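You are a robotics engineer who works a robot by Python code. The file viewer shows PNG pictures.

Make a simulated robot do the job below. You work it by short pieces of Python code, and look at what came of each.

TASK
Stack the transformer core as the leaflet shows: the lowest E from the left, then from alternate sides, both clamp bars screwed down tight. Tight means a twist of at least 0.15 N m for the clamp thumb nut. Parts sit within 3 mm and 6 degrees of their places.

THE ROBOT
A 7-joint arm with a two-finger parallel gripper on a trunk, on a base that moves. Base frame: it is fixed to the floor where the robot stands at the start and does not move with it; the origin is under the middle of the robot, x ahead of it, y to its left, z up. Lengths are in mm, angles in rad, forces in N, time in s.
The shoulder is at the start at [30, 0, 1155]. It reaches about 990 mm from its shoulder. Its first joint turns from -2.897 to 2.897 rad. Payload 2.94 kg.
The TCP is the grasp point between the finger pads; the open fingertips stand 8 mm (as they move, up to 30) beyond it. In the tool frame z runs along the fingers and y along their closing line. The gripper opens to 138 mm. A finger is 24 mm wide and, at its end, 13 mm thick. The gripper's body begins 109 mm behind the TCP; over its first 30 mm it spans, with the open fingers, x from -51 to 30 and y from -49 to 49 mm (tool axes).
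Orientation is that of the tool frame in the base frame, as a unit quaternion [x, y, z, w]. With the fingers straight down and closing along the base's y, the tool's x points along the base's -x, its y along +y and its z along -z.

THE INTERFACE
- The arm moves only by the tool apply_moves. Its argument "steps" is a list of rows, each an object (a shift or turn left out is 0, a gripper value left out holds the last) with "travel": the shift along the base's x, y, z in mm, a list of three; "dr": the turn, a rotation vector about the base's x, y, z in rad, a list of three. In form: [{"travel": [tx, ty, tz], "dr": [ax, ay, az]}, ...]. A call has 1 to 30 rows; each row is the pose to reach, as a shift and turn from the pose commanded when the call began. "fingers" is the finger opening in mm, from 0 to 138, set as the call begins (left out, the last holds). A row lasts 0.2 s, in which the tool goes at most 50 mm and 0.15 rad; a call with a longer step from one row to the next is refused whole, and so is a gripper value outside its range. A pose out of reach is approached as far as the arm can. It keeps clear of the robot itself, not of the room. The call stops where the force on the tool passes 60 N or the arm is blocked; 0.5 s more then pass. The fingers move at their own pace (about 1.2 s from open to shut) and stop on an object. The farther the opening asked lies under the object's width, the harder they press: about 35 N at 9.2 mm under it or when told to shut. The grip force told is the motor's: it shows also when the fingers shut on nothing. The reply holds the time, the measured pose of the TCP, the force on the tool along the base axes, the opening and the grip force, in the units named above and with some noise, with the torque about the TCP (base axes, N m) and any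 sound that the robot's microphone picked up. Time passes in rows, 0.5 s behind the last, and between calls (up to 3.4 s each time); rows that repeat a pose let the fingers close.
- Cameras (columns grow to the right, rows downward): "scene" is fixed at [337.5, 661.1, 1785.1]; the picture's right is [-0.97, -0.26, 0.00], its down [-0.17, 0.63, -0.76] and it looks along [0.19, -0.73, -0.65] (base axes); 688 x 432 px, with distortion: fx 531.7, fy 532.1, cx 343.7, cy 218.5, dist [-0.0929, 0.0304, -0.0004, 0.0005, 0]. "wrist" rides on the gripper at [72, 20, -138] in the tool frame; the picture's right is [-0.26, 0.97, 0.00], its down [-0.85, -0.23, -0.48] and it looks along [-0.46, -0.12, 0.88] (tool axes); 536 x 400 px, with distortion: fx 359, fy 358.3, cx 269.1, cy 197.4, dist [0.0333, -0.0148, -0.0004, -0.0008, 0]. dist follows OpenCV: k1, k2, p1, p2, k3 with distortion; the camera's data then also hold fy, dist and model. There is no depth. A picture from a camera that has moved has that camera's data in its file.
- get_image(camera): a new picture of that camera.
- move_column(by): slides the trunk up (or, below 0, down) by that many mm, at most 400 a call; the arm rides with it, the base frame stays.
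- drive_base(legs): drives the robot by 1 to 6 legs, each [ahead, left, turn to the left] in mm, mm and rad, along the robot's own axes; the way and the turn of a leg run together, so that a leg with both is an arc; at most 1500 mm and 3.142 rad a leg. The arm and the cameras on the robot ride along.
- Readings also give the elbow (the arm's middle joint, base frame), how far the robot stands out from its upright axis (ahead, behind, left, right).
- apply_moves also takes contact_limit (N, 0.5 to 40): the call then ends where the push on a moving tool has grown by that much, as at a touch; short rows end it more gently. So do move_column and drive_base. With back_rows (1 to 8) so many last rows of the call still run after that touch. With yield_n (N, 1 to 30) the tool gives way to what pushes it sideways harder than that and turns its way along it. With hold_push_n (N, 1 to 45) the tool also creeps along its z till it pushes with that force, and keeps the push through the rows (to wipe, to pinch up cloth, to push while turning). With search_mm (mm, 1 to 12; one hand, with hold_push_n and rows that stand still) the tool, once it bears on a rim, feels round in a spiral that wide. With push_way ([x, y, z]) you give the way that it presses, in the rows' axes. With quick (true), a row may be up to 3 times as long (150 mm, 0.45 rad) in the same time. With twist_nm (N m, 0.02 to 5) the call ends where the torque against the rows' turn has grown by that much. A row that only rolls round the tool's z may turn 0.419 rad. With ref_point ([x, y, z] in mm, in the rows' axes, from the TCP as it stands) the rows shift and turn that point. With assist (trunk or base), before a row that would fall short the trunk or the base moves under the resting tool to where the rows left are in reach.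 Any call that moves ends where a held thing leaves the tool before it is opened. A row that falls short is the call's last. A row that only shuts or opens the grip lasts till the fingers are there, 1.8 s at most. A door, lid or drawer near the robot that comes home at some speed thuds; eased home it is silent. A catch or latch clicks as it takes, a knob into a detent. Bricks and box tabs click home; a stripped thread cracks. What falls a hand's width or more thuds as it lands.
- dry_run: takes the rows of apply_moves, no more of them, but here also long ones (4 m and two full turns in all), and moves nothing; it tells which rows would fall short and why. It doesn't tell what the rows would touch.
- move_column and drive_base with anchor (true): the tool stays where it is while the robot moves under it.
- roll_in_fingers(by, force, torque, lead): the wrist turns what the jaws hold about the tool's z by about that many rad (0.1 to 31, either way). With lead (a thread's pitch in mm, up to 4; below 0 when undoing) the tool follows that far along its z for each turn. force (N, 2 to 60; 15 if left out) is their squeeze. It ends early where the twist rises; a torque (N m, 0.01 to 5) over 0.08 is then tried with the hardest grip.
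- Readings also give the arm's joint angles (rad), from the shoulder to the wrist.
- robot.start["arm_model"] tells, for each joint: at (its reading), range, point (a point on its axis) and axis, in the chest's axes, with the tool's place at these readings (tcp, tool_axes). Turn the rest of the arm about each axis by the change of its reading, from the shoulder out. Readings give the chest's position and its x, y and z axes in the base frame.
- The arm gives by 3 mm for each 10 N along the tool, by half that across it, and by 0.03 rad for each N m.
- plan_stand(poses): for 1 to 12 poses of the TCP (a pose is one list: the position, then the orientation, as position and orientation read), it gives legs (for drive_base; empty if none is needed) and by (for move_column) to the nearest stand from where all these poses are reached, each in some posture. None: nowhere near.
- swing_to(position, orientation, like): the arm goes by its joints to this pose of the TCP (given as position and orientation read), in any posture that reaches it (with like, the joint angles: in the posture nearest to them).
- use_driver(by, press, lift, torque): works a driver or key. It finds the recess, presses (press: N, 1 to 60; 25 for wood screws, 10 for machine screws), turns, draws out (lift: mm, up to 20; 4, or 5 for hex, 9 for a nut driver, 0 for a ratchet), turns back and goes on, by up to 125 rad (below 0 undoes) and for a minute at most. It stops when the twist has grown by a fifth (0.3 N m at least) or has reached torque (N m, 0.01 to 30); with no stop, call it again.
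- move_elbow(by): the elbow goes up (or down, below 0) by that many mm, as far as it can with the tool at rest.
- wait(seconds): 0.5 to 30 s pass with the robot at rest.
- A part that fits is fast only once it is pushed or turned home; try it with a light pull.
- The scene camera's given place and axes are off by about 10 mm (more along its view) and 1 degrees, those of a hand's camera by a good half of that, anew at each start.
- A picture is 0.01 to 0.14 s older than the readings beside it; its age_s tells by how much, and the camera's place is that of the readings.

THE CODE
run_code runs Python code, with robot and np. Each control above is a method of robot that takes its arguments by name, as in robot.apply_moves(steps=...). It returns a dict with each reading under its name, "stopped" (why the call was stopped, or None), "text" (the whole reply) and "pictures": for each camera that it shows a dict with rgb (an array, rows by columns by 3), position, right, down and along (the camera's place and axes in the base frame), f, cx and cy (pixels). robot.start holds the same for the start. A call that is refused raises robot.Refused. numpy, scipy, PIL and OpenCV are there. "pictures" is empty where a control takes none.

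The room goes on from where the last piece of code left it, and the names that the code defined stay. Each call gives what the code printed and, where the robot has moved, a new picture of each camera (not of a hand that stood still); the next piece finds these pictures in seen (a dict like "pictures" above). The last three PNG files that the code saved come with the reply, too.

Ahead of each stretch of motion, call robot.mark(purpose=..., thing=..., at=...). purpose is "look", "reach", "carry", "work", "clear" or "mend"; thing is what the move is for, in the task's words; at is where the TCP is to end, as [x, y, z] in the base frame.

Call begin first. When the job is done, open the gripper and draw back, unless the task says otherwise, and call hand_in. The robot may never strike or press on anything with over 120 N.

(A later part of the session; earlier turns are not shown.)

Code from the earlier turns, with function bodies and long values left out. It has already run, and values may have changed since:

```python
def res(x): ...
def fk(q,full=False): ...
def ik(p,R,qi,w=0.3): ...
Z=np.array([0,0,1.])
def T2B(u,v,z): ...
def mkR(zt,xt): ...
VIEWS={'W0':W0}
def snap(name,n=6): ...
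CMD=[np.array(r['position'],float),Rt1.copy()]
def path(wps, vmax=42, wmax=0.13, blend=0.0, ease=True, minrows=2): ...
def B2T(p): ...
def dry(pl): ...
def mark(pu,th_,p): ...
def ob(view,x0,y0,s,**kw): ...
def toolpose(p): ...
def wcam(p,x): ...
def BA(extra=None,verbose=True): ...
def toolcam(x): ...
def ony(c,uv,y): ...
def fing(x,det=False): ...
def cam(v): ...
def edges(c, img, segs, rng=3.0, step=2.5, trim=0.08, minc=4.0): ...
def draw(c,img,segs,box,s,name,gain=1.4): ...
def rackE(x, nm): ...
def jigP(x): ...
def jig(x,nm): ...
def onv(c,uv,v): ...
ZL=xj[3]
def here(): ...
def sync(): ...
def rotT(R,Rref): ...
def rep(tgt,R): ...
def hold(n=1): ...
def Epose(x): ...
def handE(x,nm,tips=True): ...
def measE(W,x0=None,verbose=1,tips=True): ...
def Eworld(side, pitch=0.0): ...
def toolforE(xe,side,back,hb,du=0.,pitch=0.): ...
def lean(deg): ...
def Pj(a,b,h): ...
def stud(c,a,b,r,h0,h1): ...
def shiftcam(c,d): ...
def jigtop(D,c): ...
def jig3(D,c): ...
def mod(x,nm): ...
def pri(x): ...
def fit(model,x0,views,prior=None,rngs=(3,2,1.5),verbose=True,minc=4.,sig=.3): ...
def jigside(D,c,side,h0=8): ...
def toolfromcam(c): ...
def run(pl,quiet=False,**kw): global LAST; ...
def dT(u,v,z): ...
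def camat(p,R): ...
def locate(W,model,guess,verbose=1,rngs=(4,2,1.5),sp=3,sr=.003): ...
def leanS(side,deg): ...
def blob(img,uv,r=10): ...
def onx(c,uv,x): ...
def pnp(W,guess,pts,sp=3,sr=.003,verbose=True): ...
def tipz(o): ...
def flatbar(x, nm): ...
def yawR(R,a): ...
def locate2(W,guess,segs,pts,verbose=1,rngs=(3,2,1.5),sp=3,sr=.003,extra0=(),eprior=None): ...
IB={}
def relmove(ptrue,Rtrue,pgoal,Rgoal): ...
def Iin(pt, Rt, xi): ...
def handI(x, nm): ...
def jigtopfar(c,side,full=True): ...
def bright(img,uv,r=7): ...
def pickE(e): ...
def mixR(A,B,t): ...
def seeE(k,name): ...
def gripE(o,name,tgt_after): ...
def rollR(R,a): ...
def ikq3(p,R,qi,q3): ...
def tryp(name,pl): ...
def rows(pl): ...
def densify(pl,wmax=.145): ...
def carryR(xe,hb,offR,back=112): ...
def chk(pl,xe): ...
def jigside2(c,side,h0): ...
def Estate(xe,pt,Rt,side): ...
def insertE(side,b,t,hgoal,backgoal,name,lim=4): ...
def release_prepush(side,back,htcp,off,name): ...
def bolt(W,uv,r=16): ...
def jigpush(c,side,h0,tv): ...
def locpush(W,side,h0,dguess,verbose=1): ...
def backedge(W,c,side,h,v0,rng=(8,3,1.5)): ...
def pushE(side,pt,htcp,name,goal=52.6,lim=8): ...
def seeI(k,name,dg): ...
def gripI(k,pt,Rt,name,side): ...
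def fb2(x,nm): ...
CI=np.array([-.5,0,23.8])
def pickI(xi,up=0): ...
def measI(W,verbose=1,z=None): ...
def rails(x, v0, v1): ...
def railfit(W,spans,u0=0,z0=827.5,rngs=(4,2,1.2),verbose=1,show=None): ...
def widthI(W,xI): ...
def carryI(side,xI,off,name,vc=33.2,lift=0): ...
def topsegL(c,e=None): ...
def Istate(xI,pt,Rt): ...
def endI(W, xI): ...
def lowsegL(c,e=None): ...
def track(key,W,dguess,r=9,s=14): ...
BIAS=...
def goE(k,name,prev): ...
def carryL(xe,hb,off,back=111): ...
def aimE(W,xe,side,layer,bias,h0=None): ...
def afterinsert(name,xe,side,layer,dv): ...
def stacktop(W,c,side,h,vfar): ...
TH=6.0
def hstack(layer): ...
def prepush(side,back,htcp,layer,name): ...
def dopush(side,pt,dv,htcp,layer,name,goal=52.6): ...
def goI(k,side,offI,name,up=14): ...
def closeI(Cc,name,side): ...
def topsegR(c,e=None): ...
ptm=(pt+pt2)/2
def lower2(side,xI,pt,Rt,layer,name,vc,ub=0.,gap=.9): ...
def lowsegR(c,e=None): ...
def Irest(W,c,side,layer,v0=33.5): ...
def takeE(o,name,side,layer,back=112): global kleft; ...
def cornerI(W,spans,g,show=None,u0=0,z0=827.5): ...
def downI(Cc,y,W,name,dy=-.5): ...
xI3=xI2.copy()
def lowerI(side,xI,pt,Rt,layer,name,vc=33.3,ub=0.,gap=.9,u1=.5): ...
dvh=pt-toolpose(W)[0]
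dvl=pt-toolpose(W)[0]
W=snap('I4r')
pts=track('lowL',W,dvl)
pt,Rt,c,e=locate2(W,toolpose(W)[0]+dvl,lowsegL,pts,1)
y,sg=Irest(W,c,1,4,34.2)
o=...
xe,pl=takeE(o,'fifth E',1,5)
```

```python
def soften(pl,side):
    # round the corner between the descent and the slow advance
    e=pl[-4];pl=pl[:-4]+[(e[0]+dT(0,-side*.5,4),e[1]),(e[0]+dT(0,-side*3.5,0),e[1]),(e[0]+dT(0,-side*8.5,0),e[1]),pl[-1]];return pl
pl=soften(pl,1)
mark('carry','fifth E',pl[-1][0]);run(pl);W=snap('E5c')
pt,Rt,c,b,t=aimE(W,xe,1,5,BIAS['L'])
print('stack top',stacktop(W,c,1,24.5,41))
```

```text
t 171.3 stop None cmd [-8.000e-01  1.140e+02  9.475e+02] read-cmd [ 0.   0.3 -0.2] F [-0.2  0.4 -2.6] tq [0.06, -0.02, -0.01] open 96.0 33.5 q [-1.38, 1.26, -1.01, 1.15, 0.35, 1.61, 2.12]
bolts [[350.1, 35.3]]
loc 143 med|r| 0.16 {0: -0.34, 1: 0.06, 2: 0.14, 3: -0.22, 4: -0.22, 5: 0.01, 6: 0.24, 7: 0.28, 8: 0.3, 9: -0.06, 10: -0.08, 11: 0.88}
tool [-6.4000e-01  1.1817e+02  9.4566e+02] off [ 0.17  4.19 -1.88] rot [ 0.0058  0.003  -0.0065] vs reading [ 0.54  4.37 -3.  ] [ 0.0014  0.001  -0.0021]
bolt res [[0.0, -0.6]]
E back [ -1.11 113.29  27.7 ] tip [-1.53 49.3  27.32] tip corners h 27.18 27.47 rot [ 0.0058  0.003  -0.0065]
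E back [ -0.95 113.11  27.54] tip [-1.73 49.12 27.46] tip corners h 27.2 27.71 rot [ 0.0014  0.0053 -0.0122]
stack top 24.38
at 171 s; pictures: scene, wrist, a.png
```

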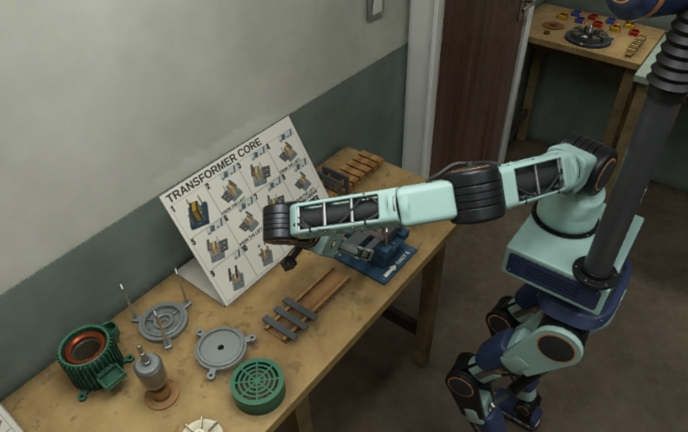

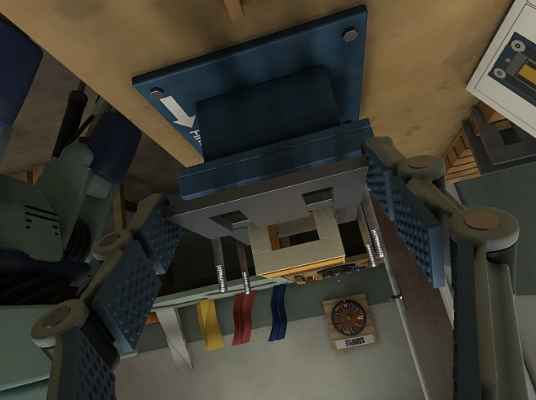

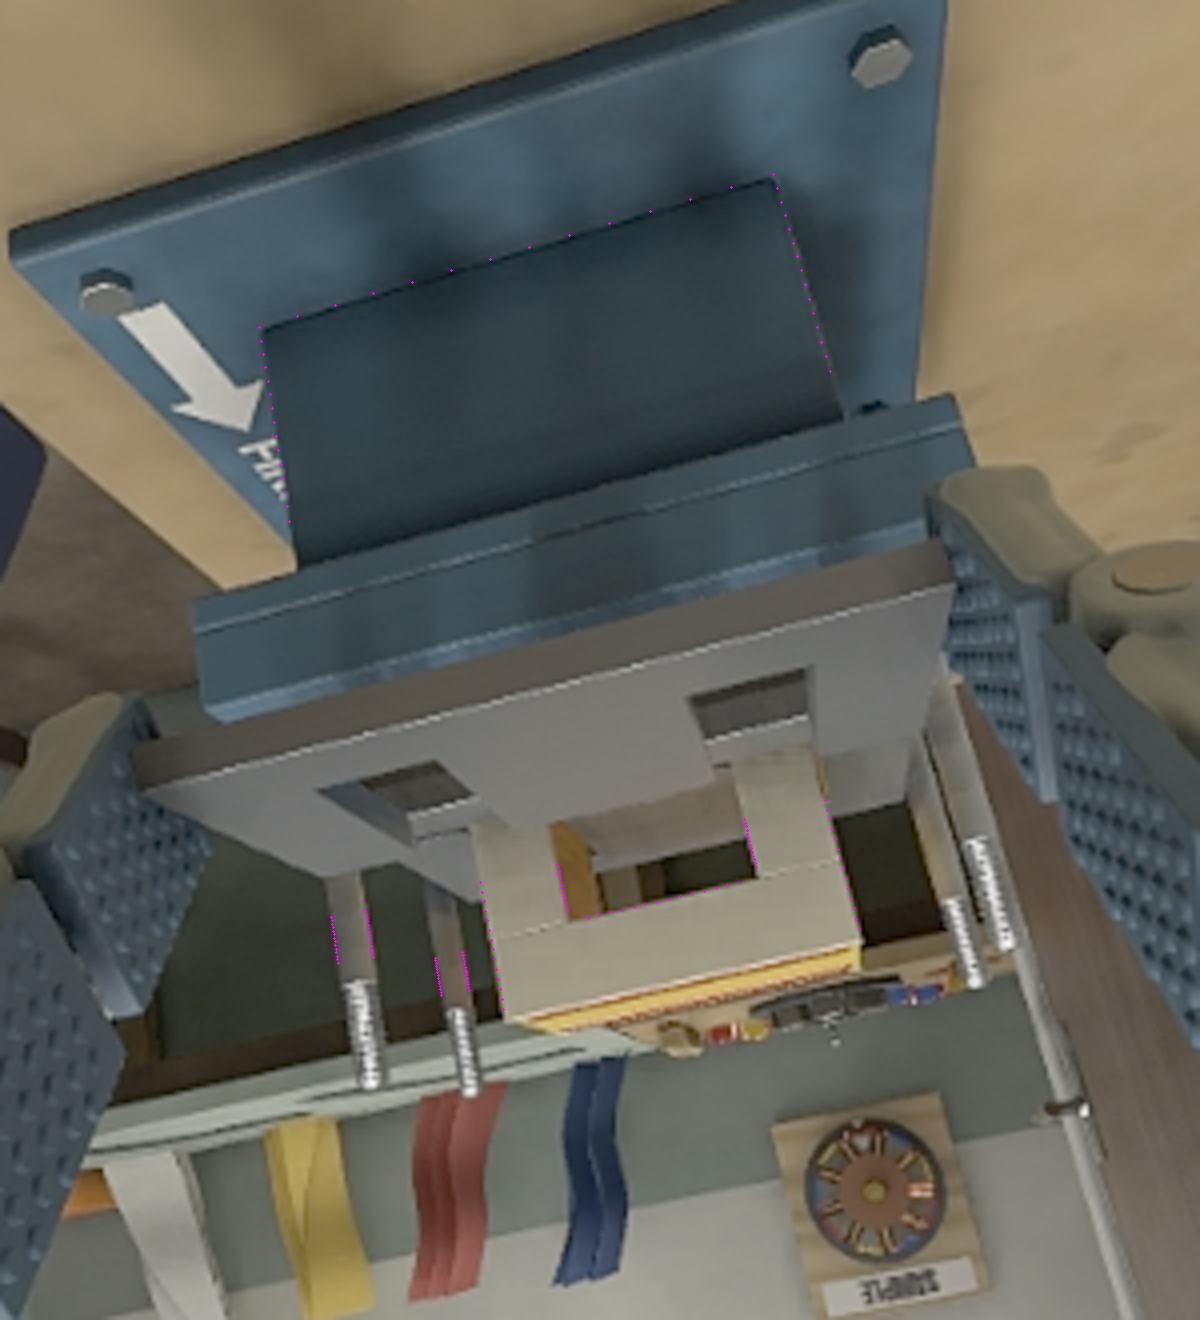

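```python
def insertE(side,b,t,hgoal,backgoal,name,lim=4,stop=None,pitch=0.):
    yw=side*(b[0]-t[0])/64*.8;du=-t[0]-side*yw*69;dz=hgoal-t[2];L=abs(b[1])-backgoal;p0=CMD[0].copy();R0=yawR(CMD[1],yw)
    n=int(np.ceil((L-7)/4.7));ds=[3,7]+list(np.linspace(7,L,n+1)[1:]);print('corr',round(du,2),round(dz,2),round(yw,4))
    pl=[(p0+dT(du*(1 if i else .8),-side*d,dz*(1 if i else .8)),R0) for i,d in enumerate(ds)]
    mark('carry',name,pl[-1][0]);return run(pl,contact_limit=lim)
dv=pt-toolpose(W)[0]
r=insertE(1,b,t,hstack(5)+1.6,60,'fifth E')
pt,Rt,b,t=afterinsert('E5d',xe,1,5,dv)
```

```text
corr 1.11 -1.17 0.0075
t 174.1 stop None cmd [3.000e-01 6.080e+01 9.464e+02] read-cmd [-0.7  1.4  0.1] F [ 0.3  0.3 -2.1] tq [0.06, -0.04, 0.02] open 96.0 34.1 q [-1.43, 1.2, -1.03, 1.38, 0.31, 1.46, 2.05]
loc 171 med|r| 0.16 
tool [1.000e-01 6.544e+01 9.434e+02] off [-0.2   4.66 -2.97] rot [ 0.002  -0.0012 -0.0055] vs reading [ 0.76  4.18 -3.19] [ 0.0033  0.0027 -0.0017]
E back [-0.26 60.49 25.45] tip [-0.13 -3.51 25.32] tip corners h 25.37 25.26 rot [ 0.002  -0.0012  0.002 ]
at 174 s; pictures: scene, wrist, a.png
```

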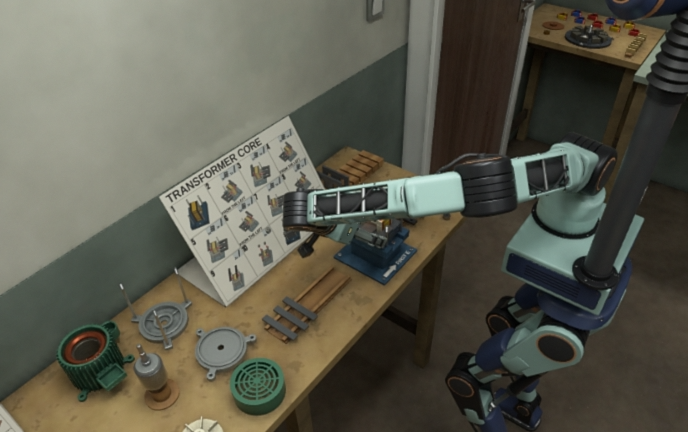

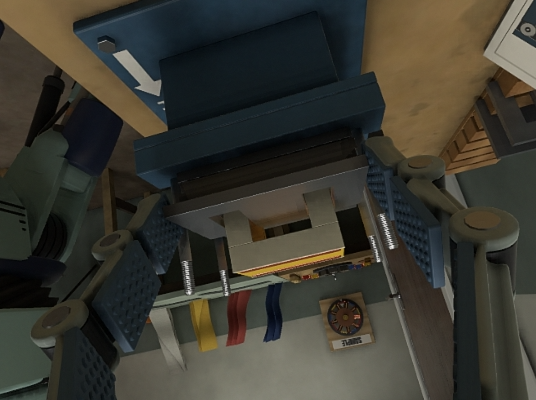

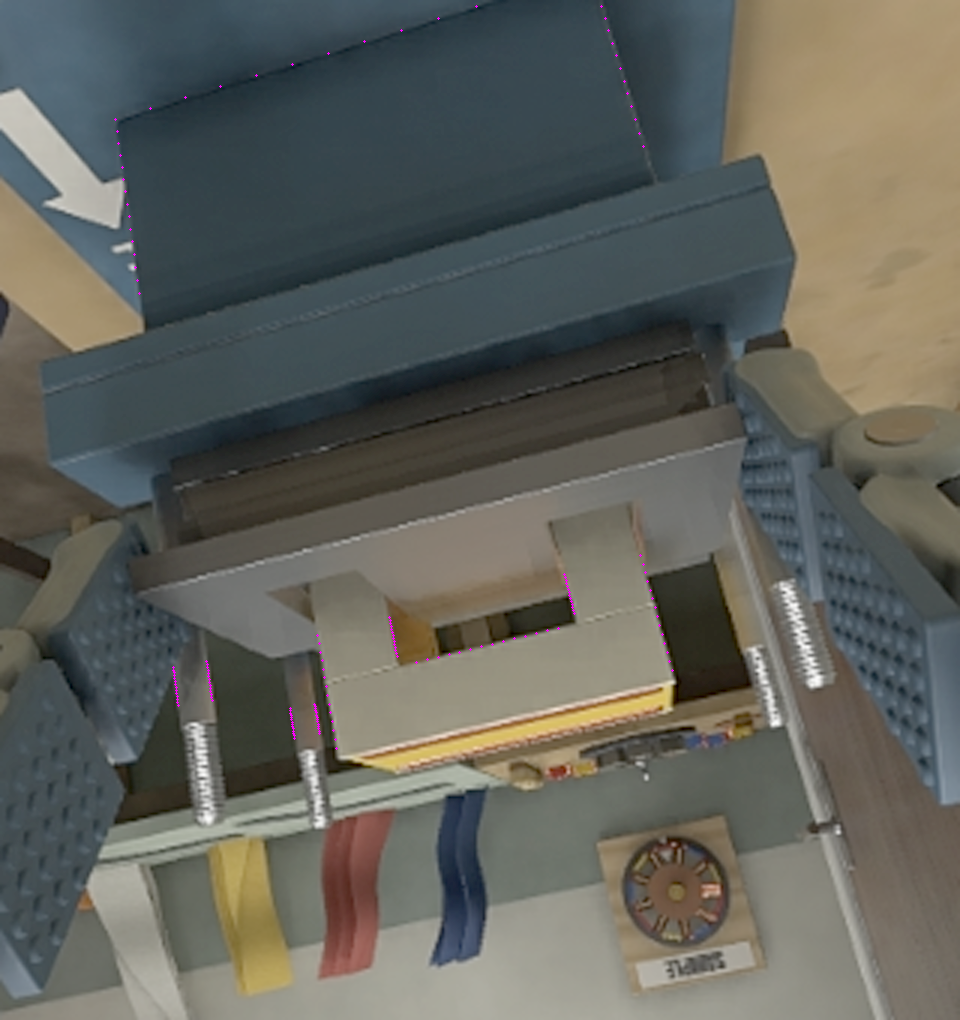

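```python
pt,dv_=prepush(1,60.5,52.0,5,'fifth E')
```

```text
t 177.9 stop None cmd [ -1.2  77.  953.9] read-cmd [ 0.3 -0.7  0.7] F [-0.6 -0.2 -0.7] tq [-0.02, 0.01, 0.0] open 39.9 0.0 q [-1.32, 0.71, -0.93, 1.87, 0.7, 0.94, 1.63]
bolts [[186.3, 167.0], [360.6, 121.7]]
loc 149 med|r| 0.09 
pts [[0.0, -0.2], [-0.1, -0.1]]
tool [2.9000e-01 7.8760e+01 9.5288e+02] off [ 1.49  1.76 -1.05] rot [-0.0039  0.0047  0.0054] vs reading [ 2.03  2.79 -1.44] [-0.0003  0.0018 -0.0005]
h tcp 51.95
at 178 s; pictures: scene, wrist, a.png
```

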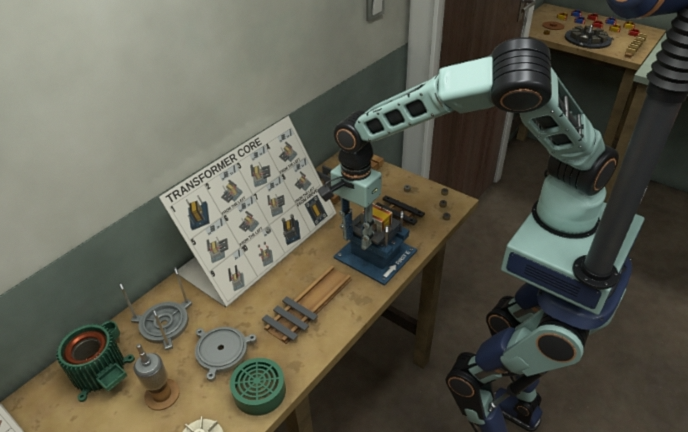

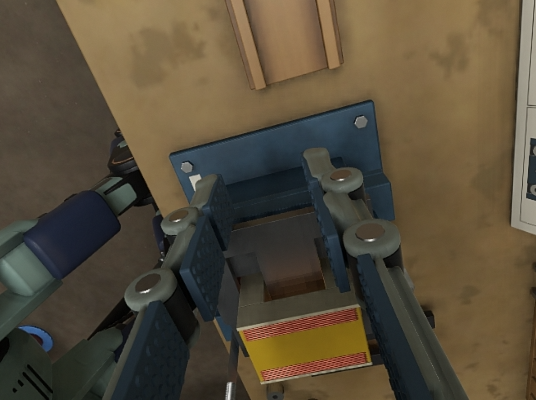

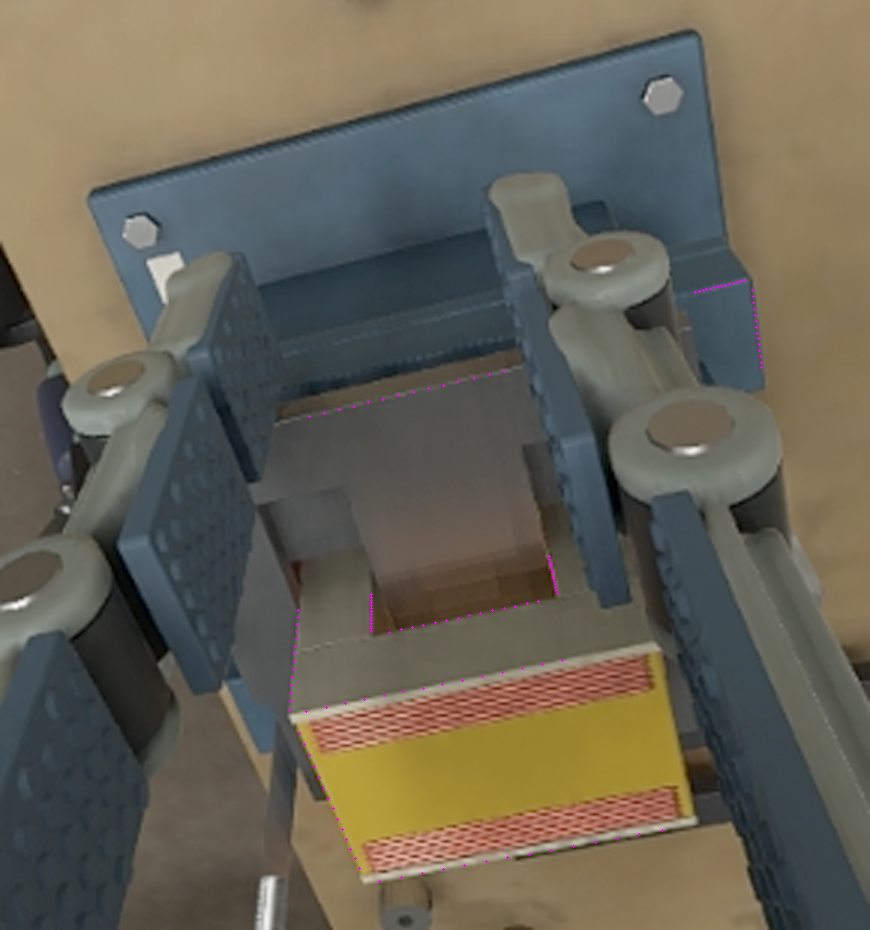

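```python
pt=dopush(1,pt,dv_,52.0,5,'fifth E',goal=53.0)
```

```text
t 179.5 stop None cmd [ -1.5  51.2 954. ] read-cmd [ 1.5 -0.5  0.2] F [-0.8  1.7  0.2] tq [0.06, -0.01, 0.01] open 39.9 0.1 q [-1.3, 0.67, -0.94, 1.92, 0.69, 0.91, 1.58]
bolts [[174.4, 137.3], [355.9, 87.7]]
loc 158 med|r| 0.11 
pts [[0.0, -0.2], [-0.0, -0.0]]
tool [-1.4000e-01  5.3810e+01  9.5334e+02] off [ 1.35  2.57 -0.64] rot [-0.0025  0.0038  0.0047] vs reading [2.67 2.76 0.24] [-0.0015  0.0031 -0.0008]
h tcp 52.41 back [ 4.0746e+01 -5.0000e-03]
at 179 s; pictures: scene, wrist, b.png
```

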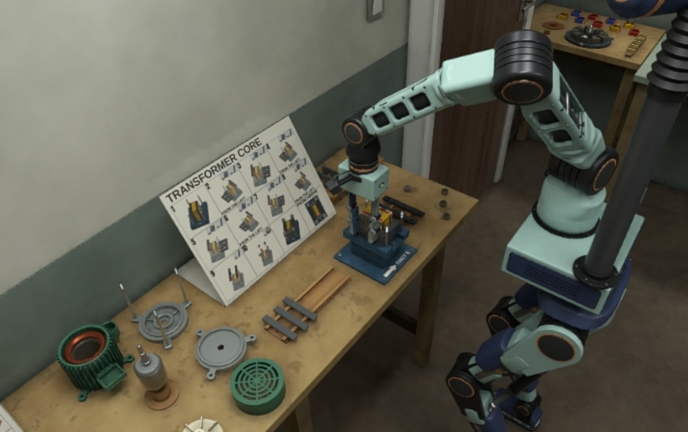

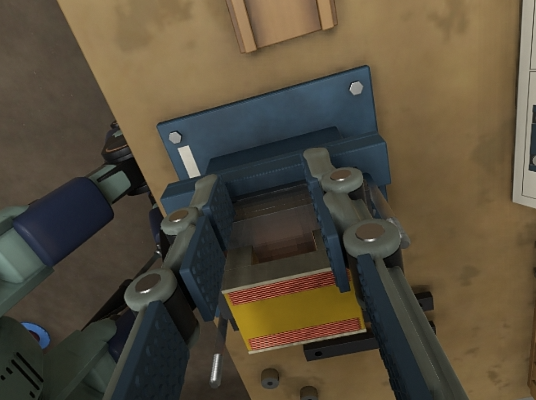

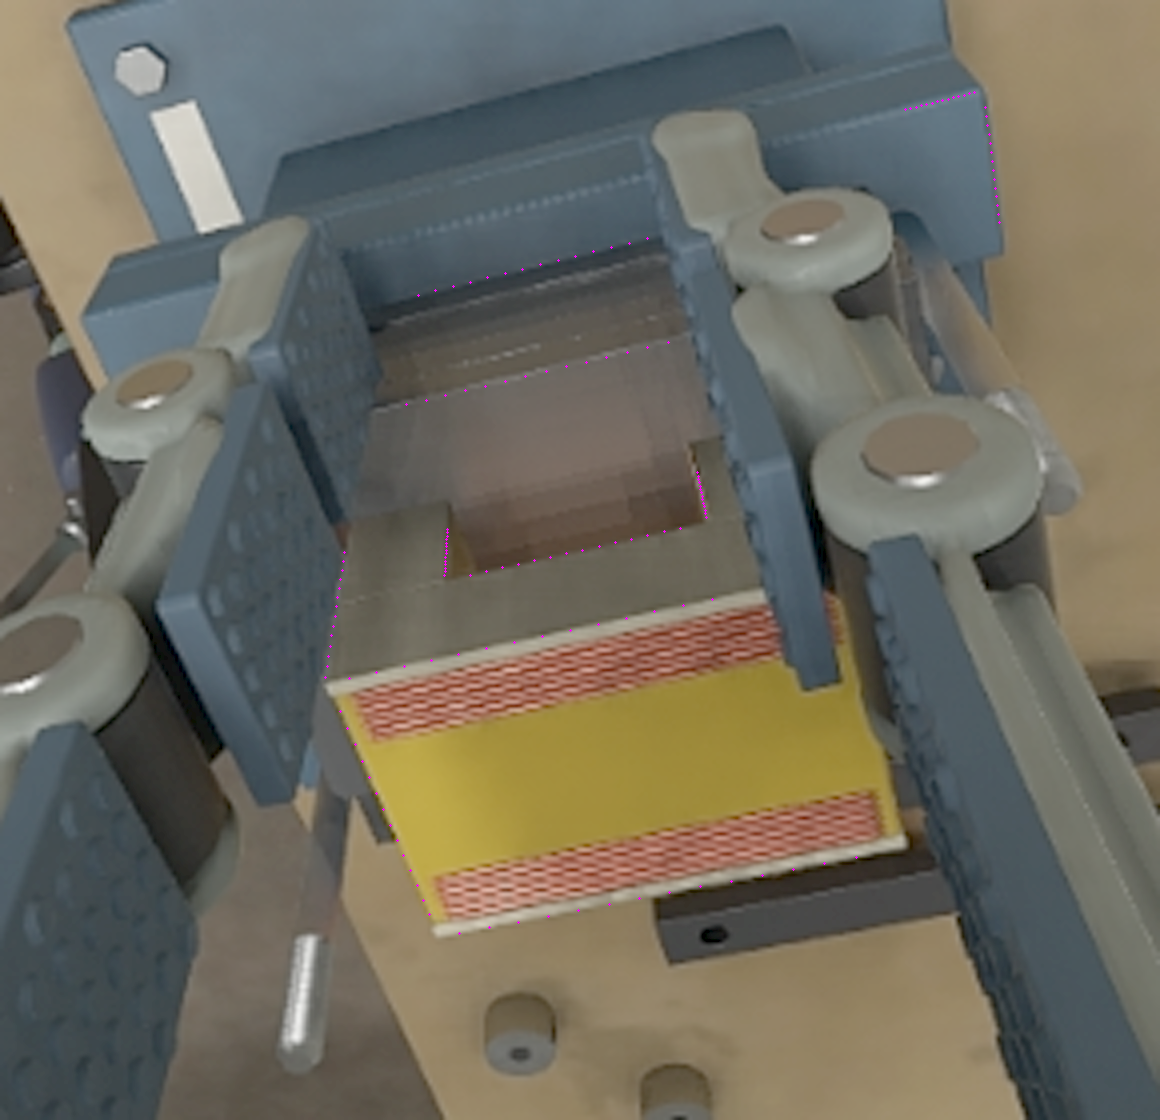

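```python
def hoverI(k,side,name,bias):
    pl,tgt=goI(k,side,bias,name);dry(pl)
    mark('reach',name,tgt);run(pl,fingers=23)
    pt,Rt=seeI(k,name,BIAS['I']);W=VIEWS[name];v=IB[k][1]
    sp=[(v-95,v-16)]+([(v+11.5,v+21.5)] if k<6 else [])
    g=Rt.T@(T2B(IB[k][0]+48,v,832.9)-pt)
    Cc,y,zt=cornerI(W,sp,g,show='b.png');return W,Cc,y,sp
W,Cc,y,sp=hoverI(4,1,'fifth I',BIAS['I']+dT(.8,.3,-.8))
```

```text
every row is in reach
t 182.7 stop None cmd [ 79.9 257.8 872.1] read-cmd [ 0.7 -0.4 -1.3] F [ 0.1  0.1 -0.4] tq [0.0, -0.01, 0.01] open 22.7 0.1 q [-0.93, 1.17, -0.44, 0.93, 0.5, 1.2, 0.53]
fifth I 142 med|r| 0.09 
I [ 2.97770e+01  2.57762e+02 -1.00000e-03  1.55770e+01] tool [ 79.94 257.47 869.99] rot [0.0015 0.0035 0.0038]
  next 5 [ 2.75910e+01  2.90989e+02 -1.00000e-03  1.56370e+01] was [ 29.7  292.57 832.9    0.  ]
  next 6 [ 29.564 326.137  -0.     15.689] was [ 27.59 325.39 832.9   -0.  ]
r 272 med|r| 0.1 
rail [-2.43000e-01 -0.00000e+00  8.27067e+02] I [ 7.7931e+01  2.5666e+02 -1.0000e-03  1.5604e+01] corner in tool [-1.12  0.14 37.56] yaw tool 0.0056
at 183 s; pictures: scene, wrist, a.png, b.png
```

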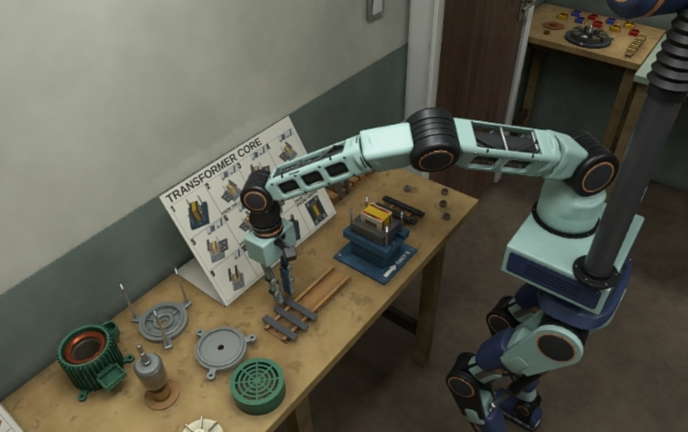

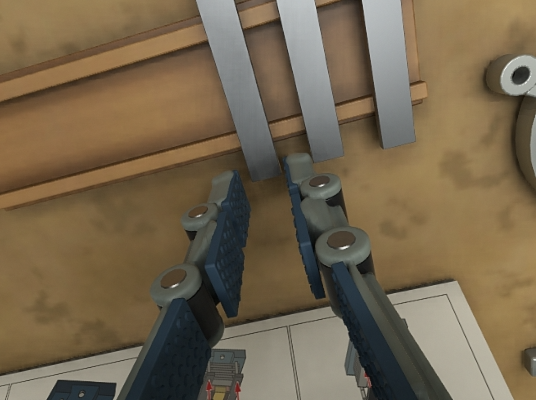

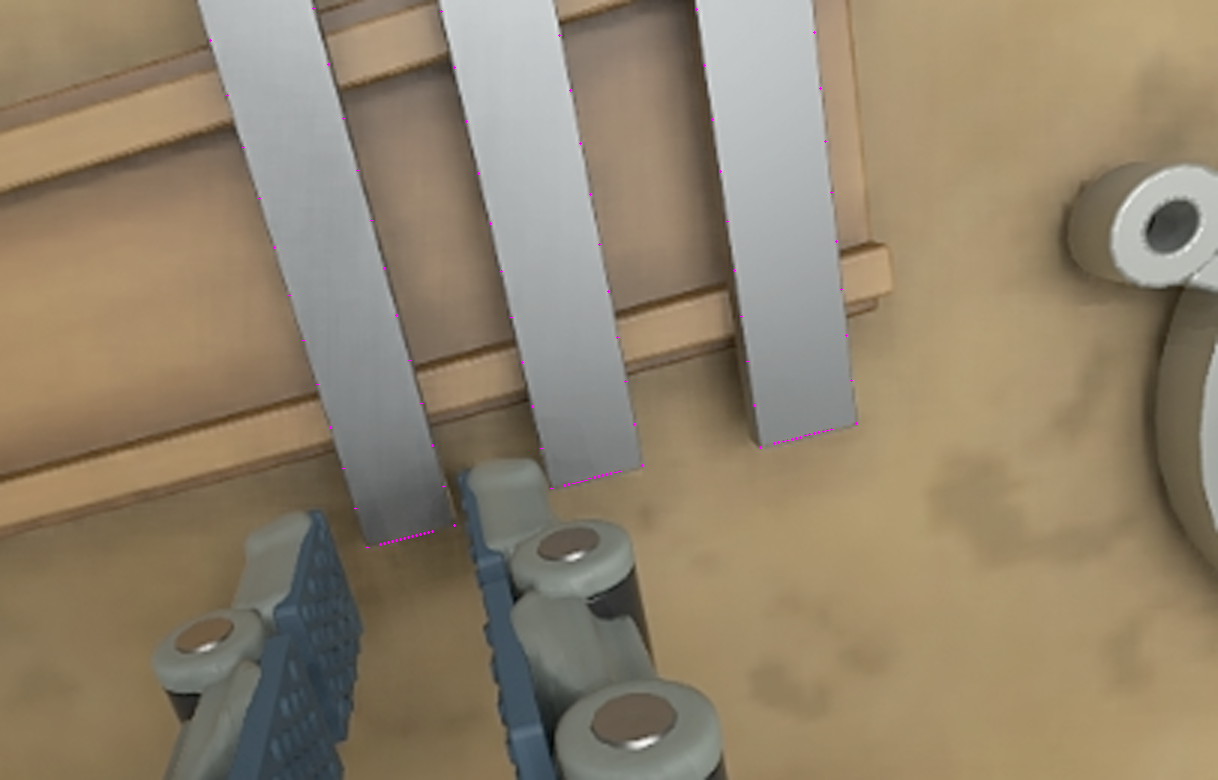

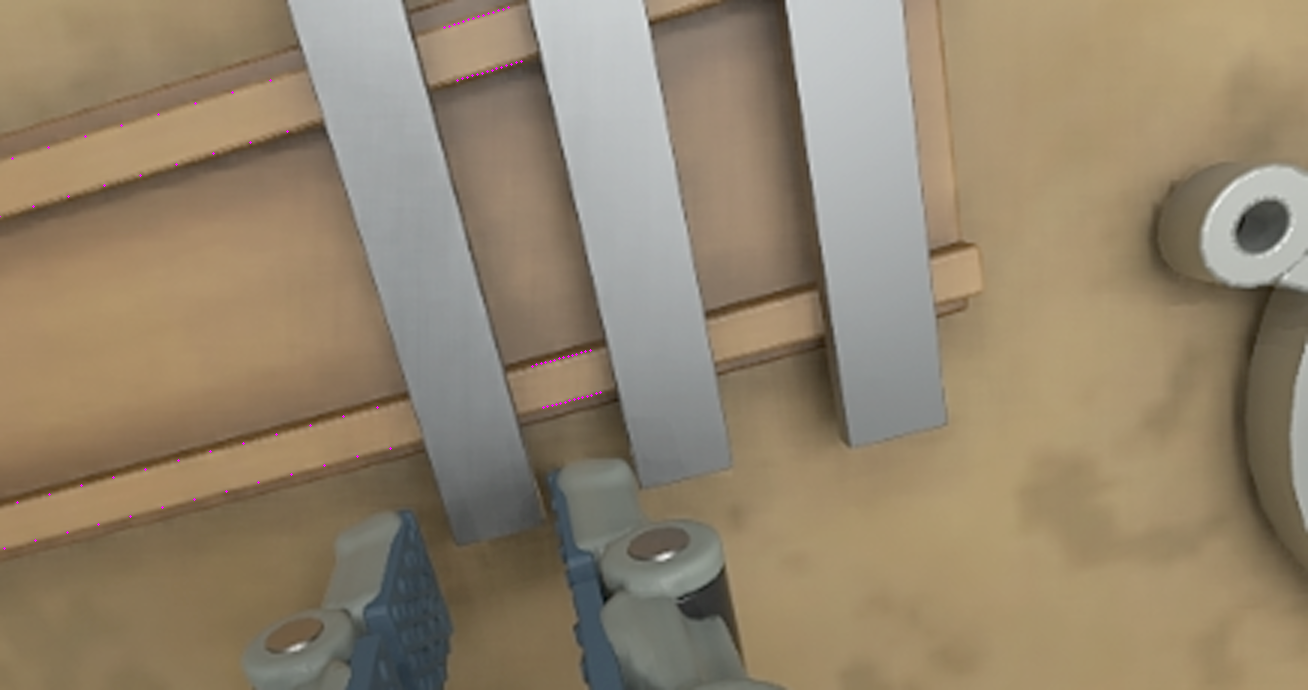

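```python
r=downI(Cc,y,W,'fifth I',dy=-1.0)
W=snap('I5d');Cc,y,zt=cornerI(W,sp,CI+[0,.7,0],show='b.png')
ok=not r['stopped'] and 22.3<Cc[2]<24.7 and abs(Cc[0])<2 and abs(Cc[1])<2.5
if ok: xI=closeI(Cc,'fifth I',-1)
```

```text
d [ -0.52  -0.54 -13.76] -0.0065
t 183.8 stop None cmd [ 79.3 257.2 858.3] read-cmd [ 0.4  0.8 -0. ] F [0.  0.8 0.3] tq [0.02, -0.02, 0.0] open 22.7 0.0 q [-0.95, 1.19, -0.47, 0.93, 0.53, 1.18, 0.52]
r 289 med|r| 0.13 
rail [5.56000e-01 1.00000e-03 8.28296e+02] I [ 78.363 257.438  -0.     15.62 ] corner in tool [-0.98  0.18 24.18] yaw tool -0.0029
open 16.0 34.1
I 139 med|r| 0.12 
[-1.06840e+00 -3.50600e-01  2.41764e+01  4.60000e-03 -8.12000e-02]
at 185 s; pictures: scene, wrist, b.png
```

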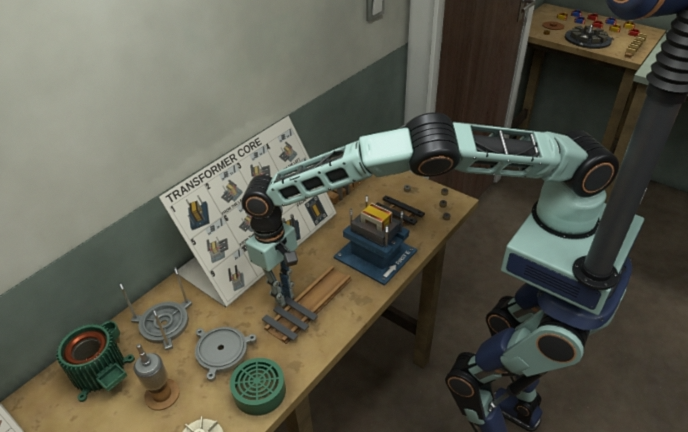

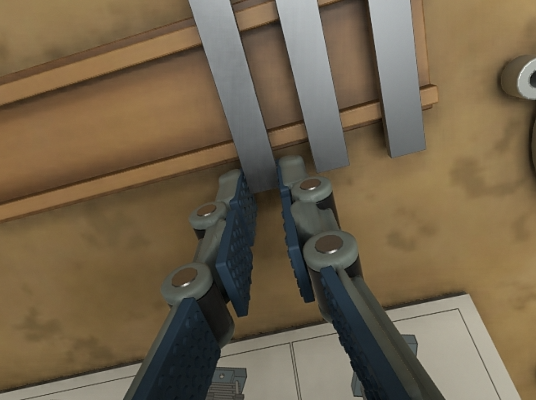

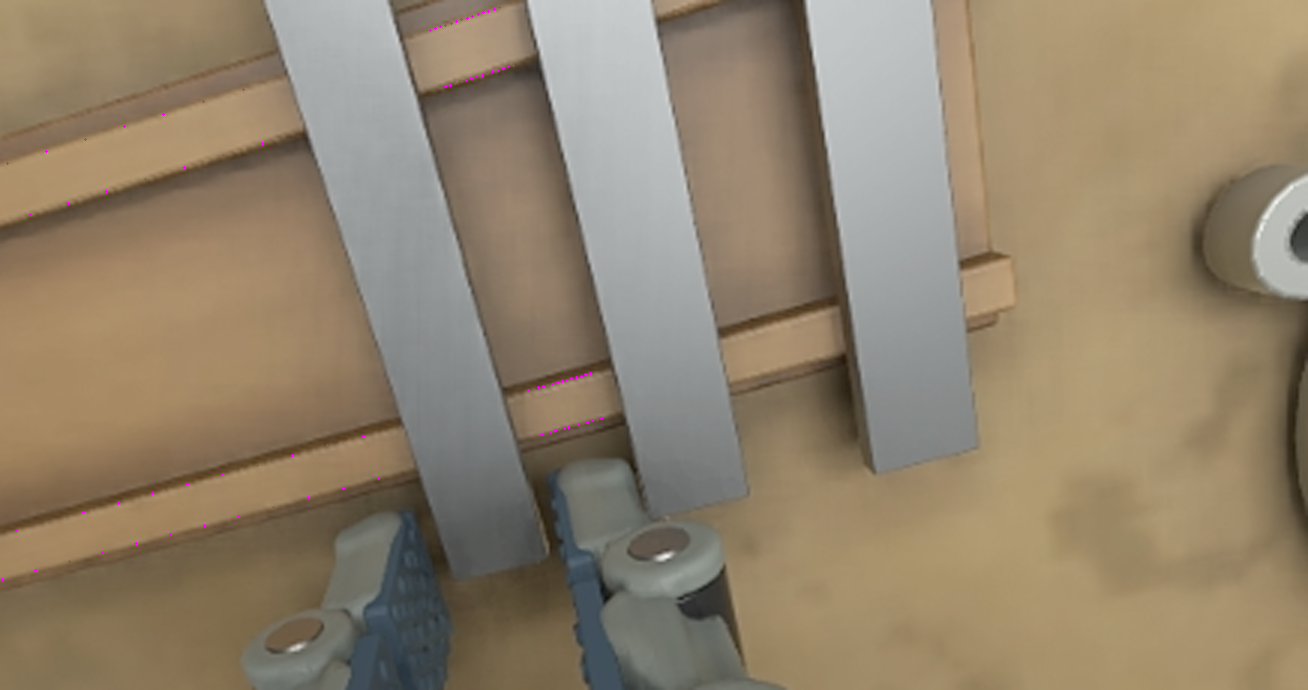

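```python
Wo=VIEWS['I3h'];pts=track('midR',Wo,BIAS['hR']);pt,Rt,c,e=locate2(Wo,toolpose(Wo)[0]+BIAS['hR'],lowsegR,pts,2);print('old hover',B2T(pt).round(2),'used',B2T(ptm).round(2))
r=carryI(-1,xI,dT(1.6,1.1,-1.0),'fifth I',vc=33.3,lift=14)
W=snap('I5h');xI2=measI(W,z=xI[2]);print(xI2.round(4))
pts=track('midR',W,BIAS['hR']);pt,Rt,c,e=locate2(W,toolpose(W)[0]+BIAS['hR'],lowsegR,pts,2)
x=endI(W,xI2);xI3=xI2.copy();xI3[[0,1,3]]=x
Istate(xI2,pt,Rt);Istate(xI3,pt,Rt)
draw(c,W['rgb'],lowsegR(c),(200,0,440,200),5,'a.png')
```

```text
lost [ 52. -32. 966.] 0.47
loc 131 med|r| 0.17 {0: 0.06, 1: -0.13, 2: -0.33, 3: 0.93, 4: -0.06, 5: -0.23}
pts [[-0.3, 0.2], [-0.1, 0.8], [0.2, -0.5], [-0.3, -0.3], [0.2, 0.1]]
tool [  48.4   -34.28 1006.58] off [ -30.94 -291.52  148.28] rot [-0.0058 -0.0761 -0.0012] vs reading [-0.51  1.76  0.81] [-0.0043  0.0005 -0.0028]
old hover [  48.4   -34.28 1006.58] used [  49.17  -33.95 1006.3 ]
t 187.9 stop None cmd [  45.   -34.4 1009.5] read-cmd [0.  0.3 0. ] F [ 0.  -0.5 -1.2] tq [-0.03, -0.02, 0.02] open 16.0 34.2 q [-0.9, 0.45, -0.67, 1.87, 0.34, 0.93, 0.08]
I 134 med|r| 0.12 
[-9.80200e-01 -3.60000e-01  2.41757e+01  4.40000e-03 -7.95000e-02]
lost [ 52. -32. 966.] 0.48
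loc 130 med|r| 0.16 {0: 0.02, 1: -0.11, 2: -0.06, 3: 0.77, 4: 0.03, 5: -0.18}
pts [[-0.1, 0.2], [0.5, 0.8], [-0.4, -0.9], [-0.2, 0.1], [0.1, -0.2]]
tool [  43.78  -33.38 1009.24] off [-1.26  1.02 -0.26] rot [-0.0064  0.0079 -0.0025] vs reading [-0.63  2.08  0.56] [-0.0029  0.0024 -0.0037]
end refit [-0.9823 -0.5243  0.0068]
I bottom: far end [ 45.1  -34.01  78.15] near end [-50.62 -33.19  70.93] centre u -2.99
I bottom: far end [ 45.1  -34.17  78.15] near end [-50.62 -33.13  70.92] centre u -2.98
at 188 s; pictures: scene, wrist, a.png
```

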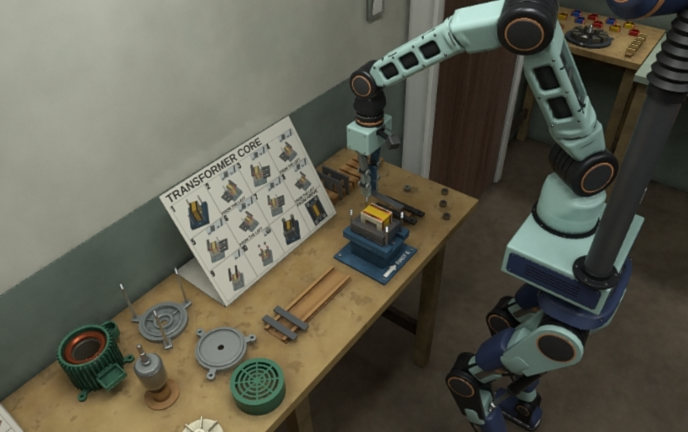

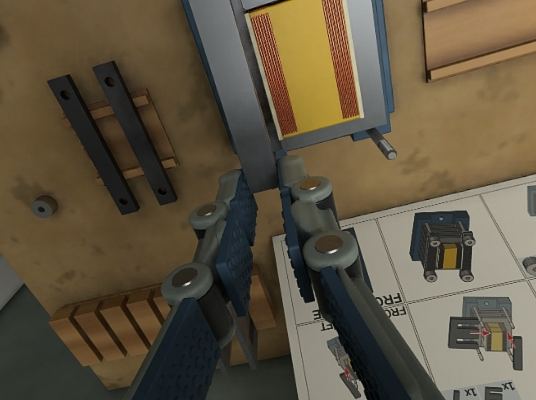

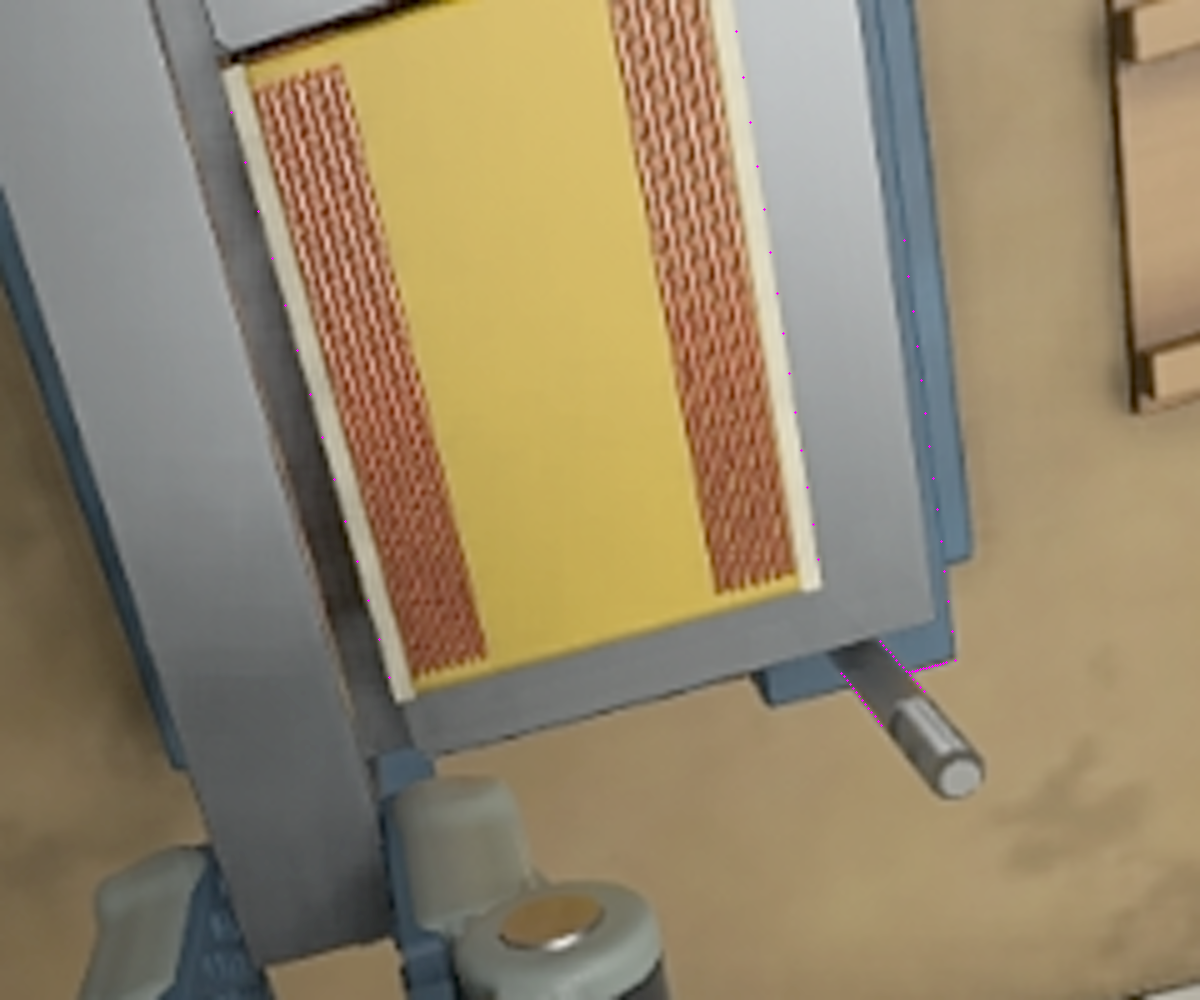

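```python
dvh=pt-toolpose(W)[0]
r=lowerI(-1,xI3,pt,Rt,5,'fifth I',vc=33.2,ub=0.1)
W=snap('I5low');pts=track('lowR',W,dvh)
pt,Rt,c,e=locate2(W,toolpose(W)[0]+dvh,lowsegR,pts,2);dvl=pt-toolpose(W)[0]
a,b,uc=Istate(xI3,pt,Rt);print('tip h',pt[2]-31.2-ZL)
draw(c,W['rgb'],lowsegR(c),(160,0,460,260),4,'a.png')
```

```text
I bottom: far end [ 45.1  -34.17  78.15] near end [-50.62 -33.13  70.92] centre u -2.98
corr 3.08 0.97 0.0109 -46.1
t 190.5 stop stopped in row 11: the force on the tool changed by as much as was asked; the commanded pose now lies on the row's line, as far along as the tool got cmd [ 48.6 -32.8 979.8] read-cmd [ 1.1  0.2 -1.1] F [-0.7  0.5  0.4] tq [-0.02, -0.05, 0.01] open 16.0 34.2 q [-0.86, 0.51, -0.63, 1.89, 0.38, 0.87, 0.05]
["stopped in row 11: the force on the tool changed by as much as was asked; the commanded pose now lies on the row's line, as far along as the tool got"]
lost [ 31. -23. 959.] 0.78
loc 141 med|r| 0.09 {0: -0.0, 1: -0.09, 2: 0.14, 3: -1.24, 4: 0.04, 5: -0.05}
pts [[-0.1, -0.4], [-0.0, 0.2], [-0.2, 0.4], [-0.1, -0.4], [-0.4, 0.2]]
tool [ 47.69 -31.85 979.22] off [-0.9   0.92 -0.56] rot [-0.0072  0.0063  0.0067] vs reading [-0.27  1.98  0.26] [-0.0045  0.0022 -0.003 ]
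I bottom: far end [ 49.07 -32.66  48.14] near end [-46.64 -32.5   40.76] centre u 0.98
tip h 47.094313759739975
at 191 s; pictures: scene, wrist, a.png
```

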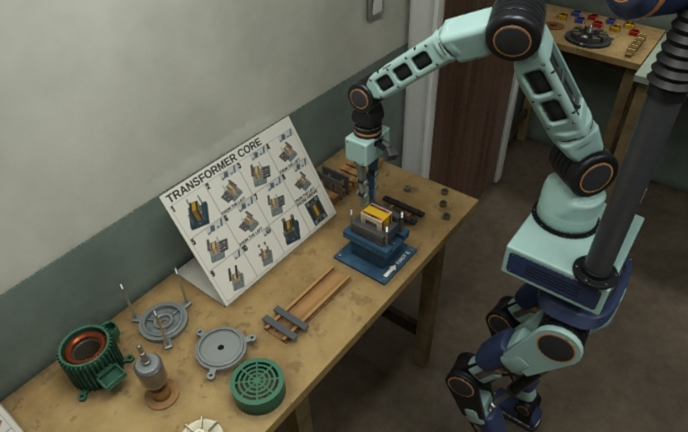

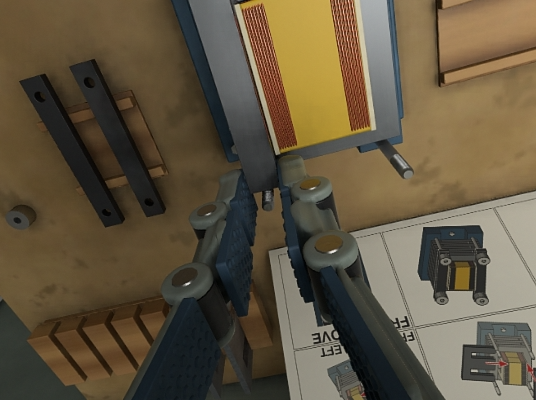

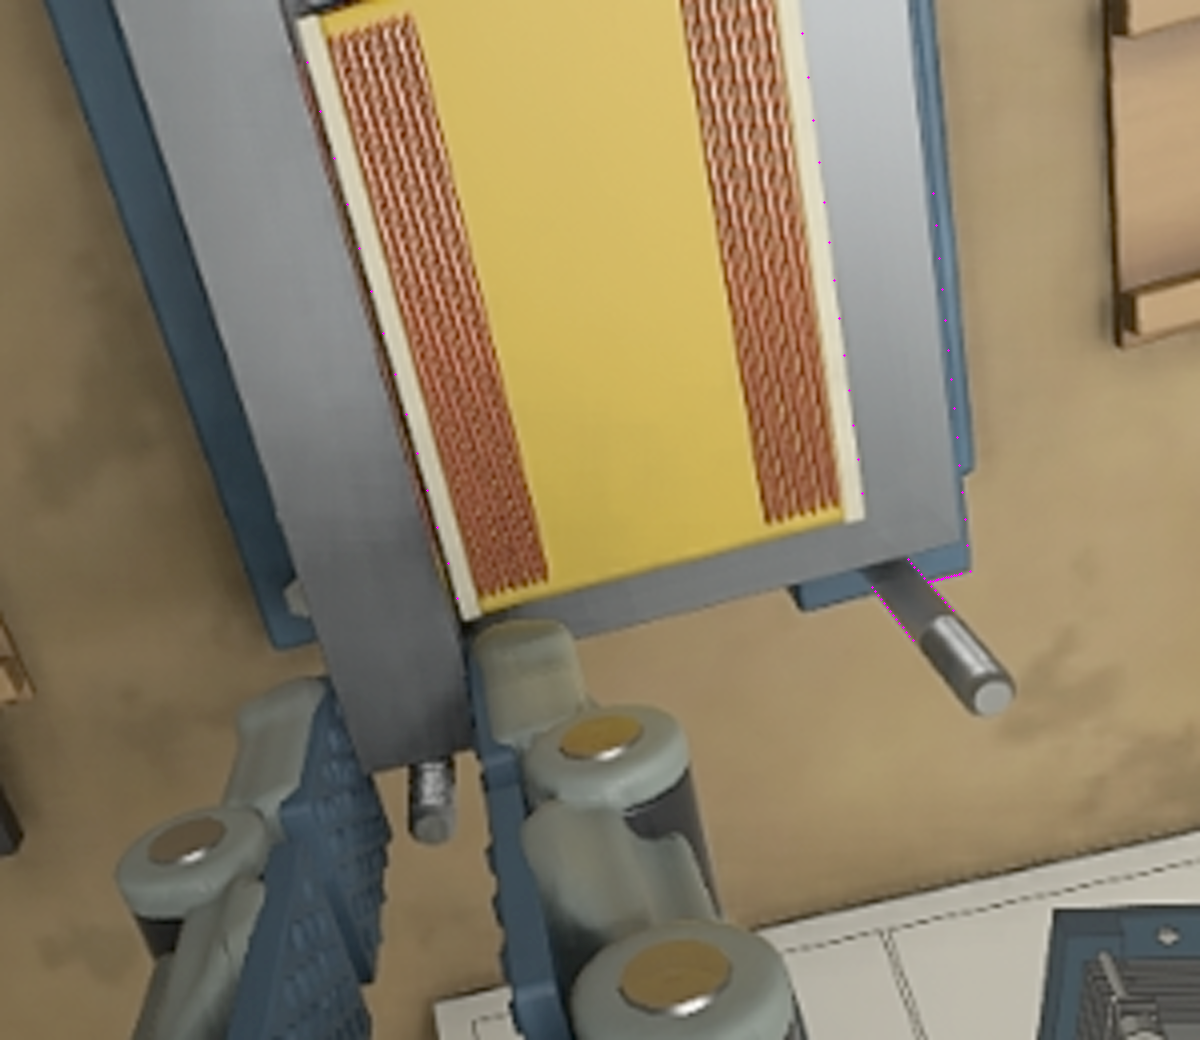

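```python
r=lower2(-1,xI3,pt,Rt,5,'fifth I',33.2,ub=0)
W=snap('I5low2');pts=track('lowR',W,dvl)
pt,Rt,c,e=locate2(W,toolpose(W)[0]+dvl,lowsegR,pts,2);dvl=pt-toolpose(W)[0]
a,b,uc=Istate(xI3,pt,Rt);print('tip h',pt[2]-31.2-ZL)
draw(c,W['rgb'],lowsegR(c),(160,0,460,260),4,'a.png')
```

```text
I bottom: far end [ 49.07 -32.66  48.14] near end [-46.64 -32.5   40.76] centre u 0.98
corr -0.98 -0.54 0.0016 -16.1
t 192.0 stop None cmd [ 47.6 -33.3 963.7] read-cmd [ 0.2 -1.1 -0.6] F [-0.2 -0.8  1.1] tq [0.01, 0.07, 0.03] open 16.0 34.0 q [-0.85, 0.53, -0.61, 1.9, 0.4, 0.84, 0.03]
loc 166 med|r| 0.07 {0: 0.03, 1: -0.07, 2: 0.13, 3: 0.06, 4: 0.06, 5: 0.06}
pts [[-0.1, -0.5], [0.1, 0.3], [-0.2, 0.3], [-0.1, -0.2], [-0.2, 0.0], [0.3, -0.0]]
tool [ 46.58 -33.17 963.17] off [-1.03  0.15 -0.52] rot [-0.0076  0.0103  0.0064] vs reading [-1.18  1.27  0.68] [-0.0059  0.0014 -0.0007]
I bottom: far end [ 47.84 -33.98  32.08] near end [-47.9  -33.93  25.09] centre u -0.25
tip h 31.041013536780383
at 192 s; pictures: scene, wrist, a.png
```

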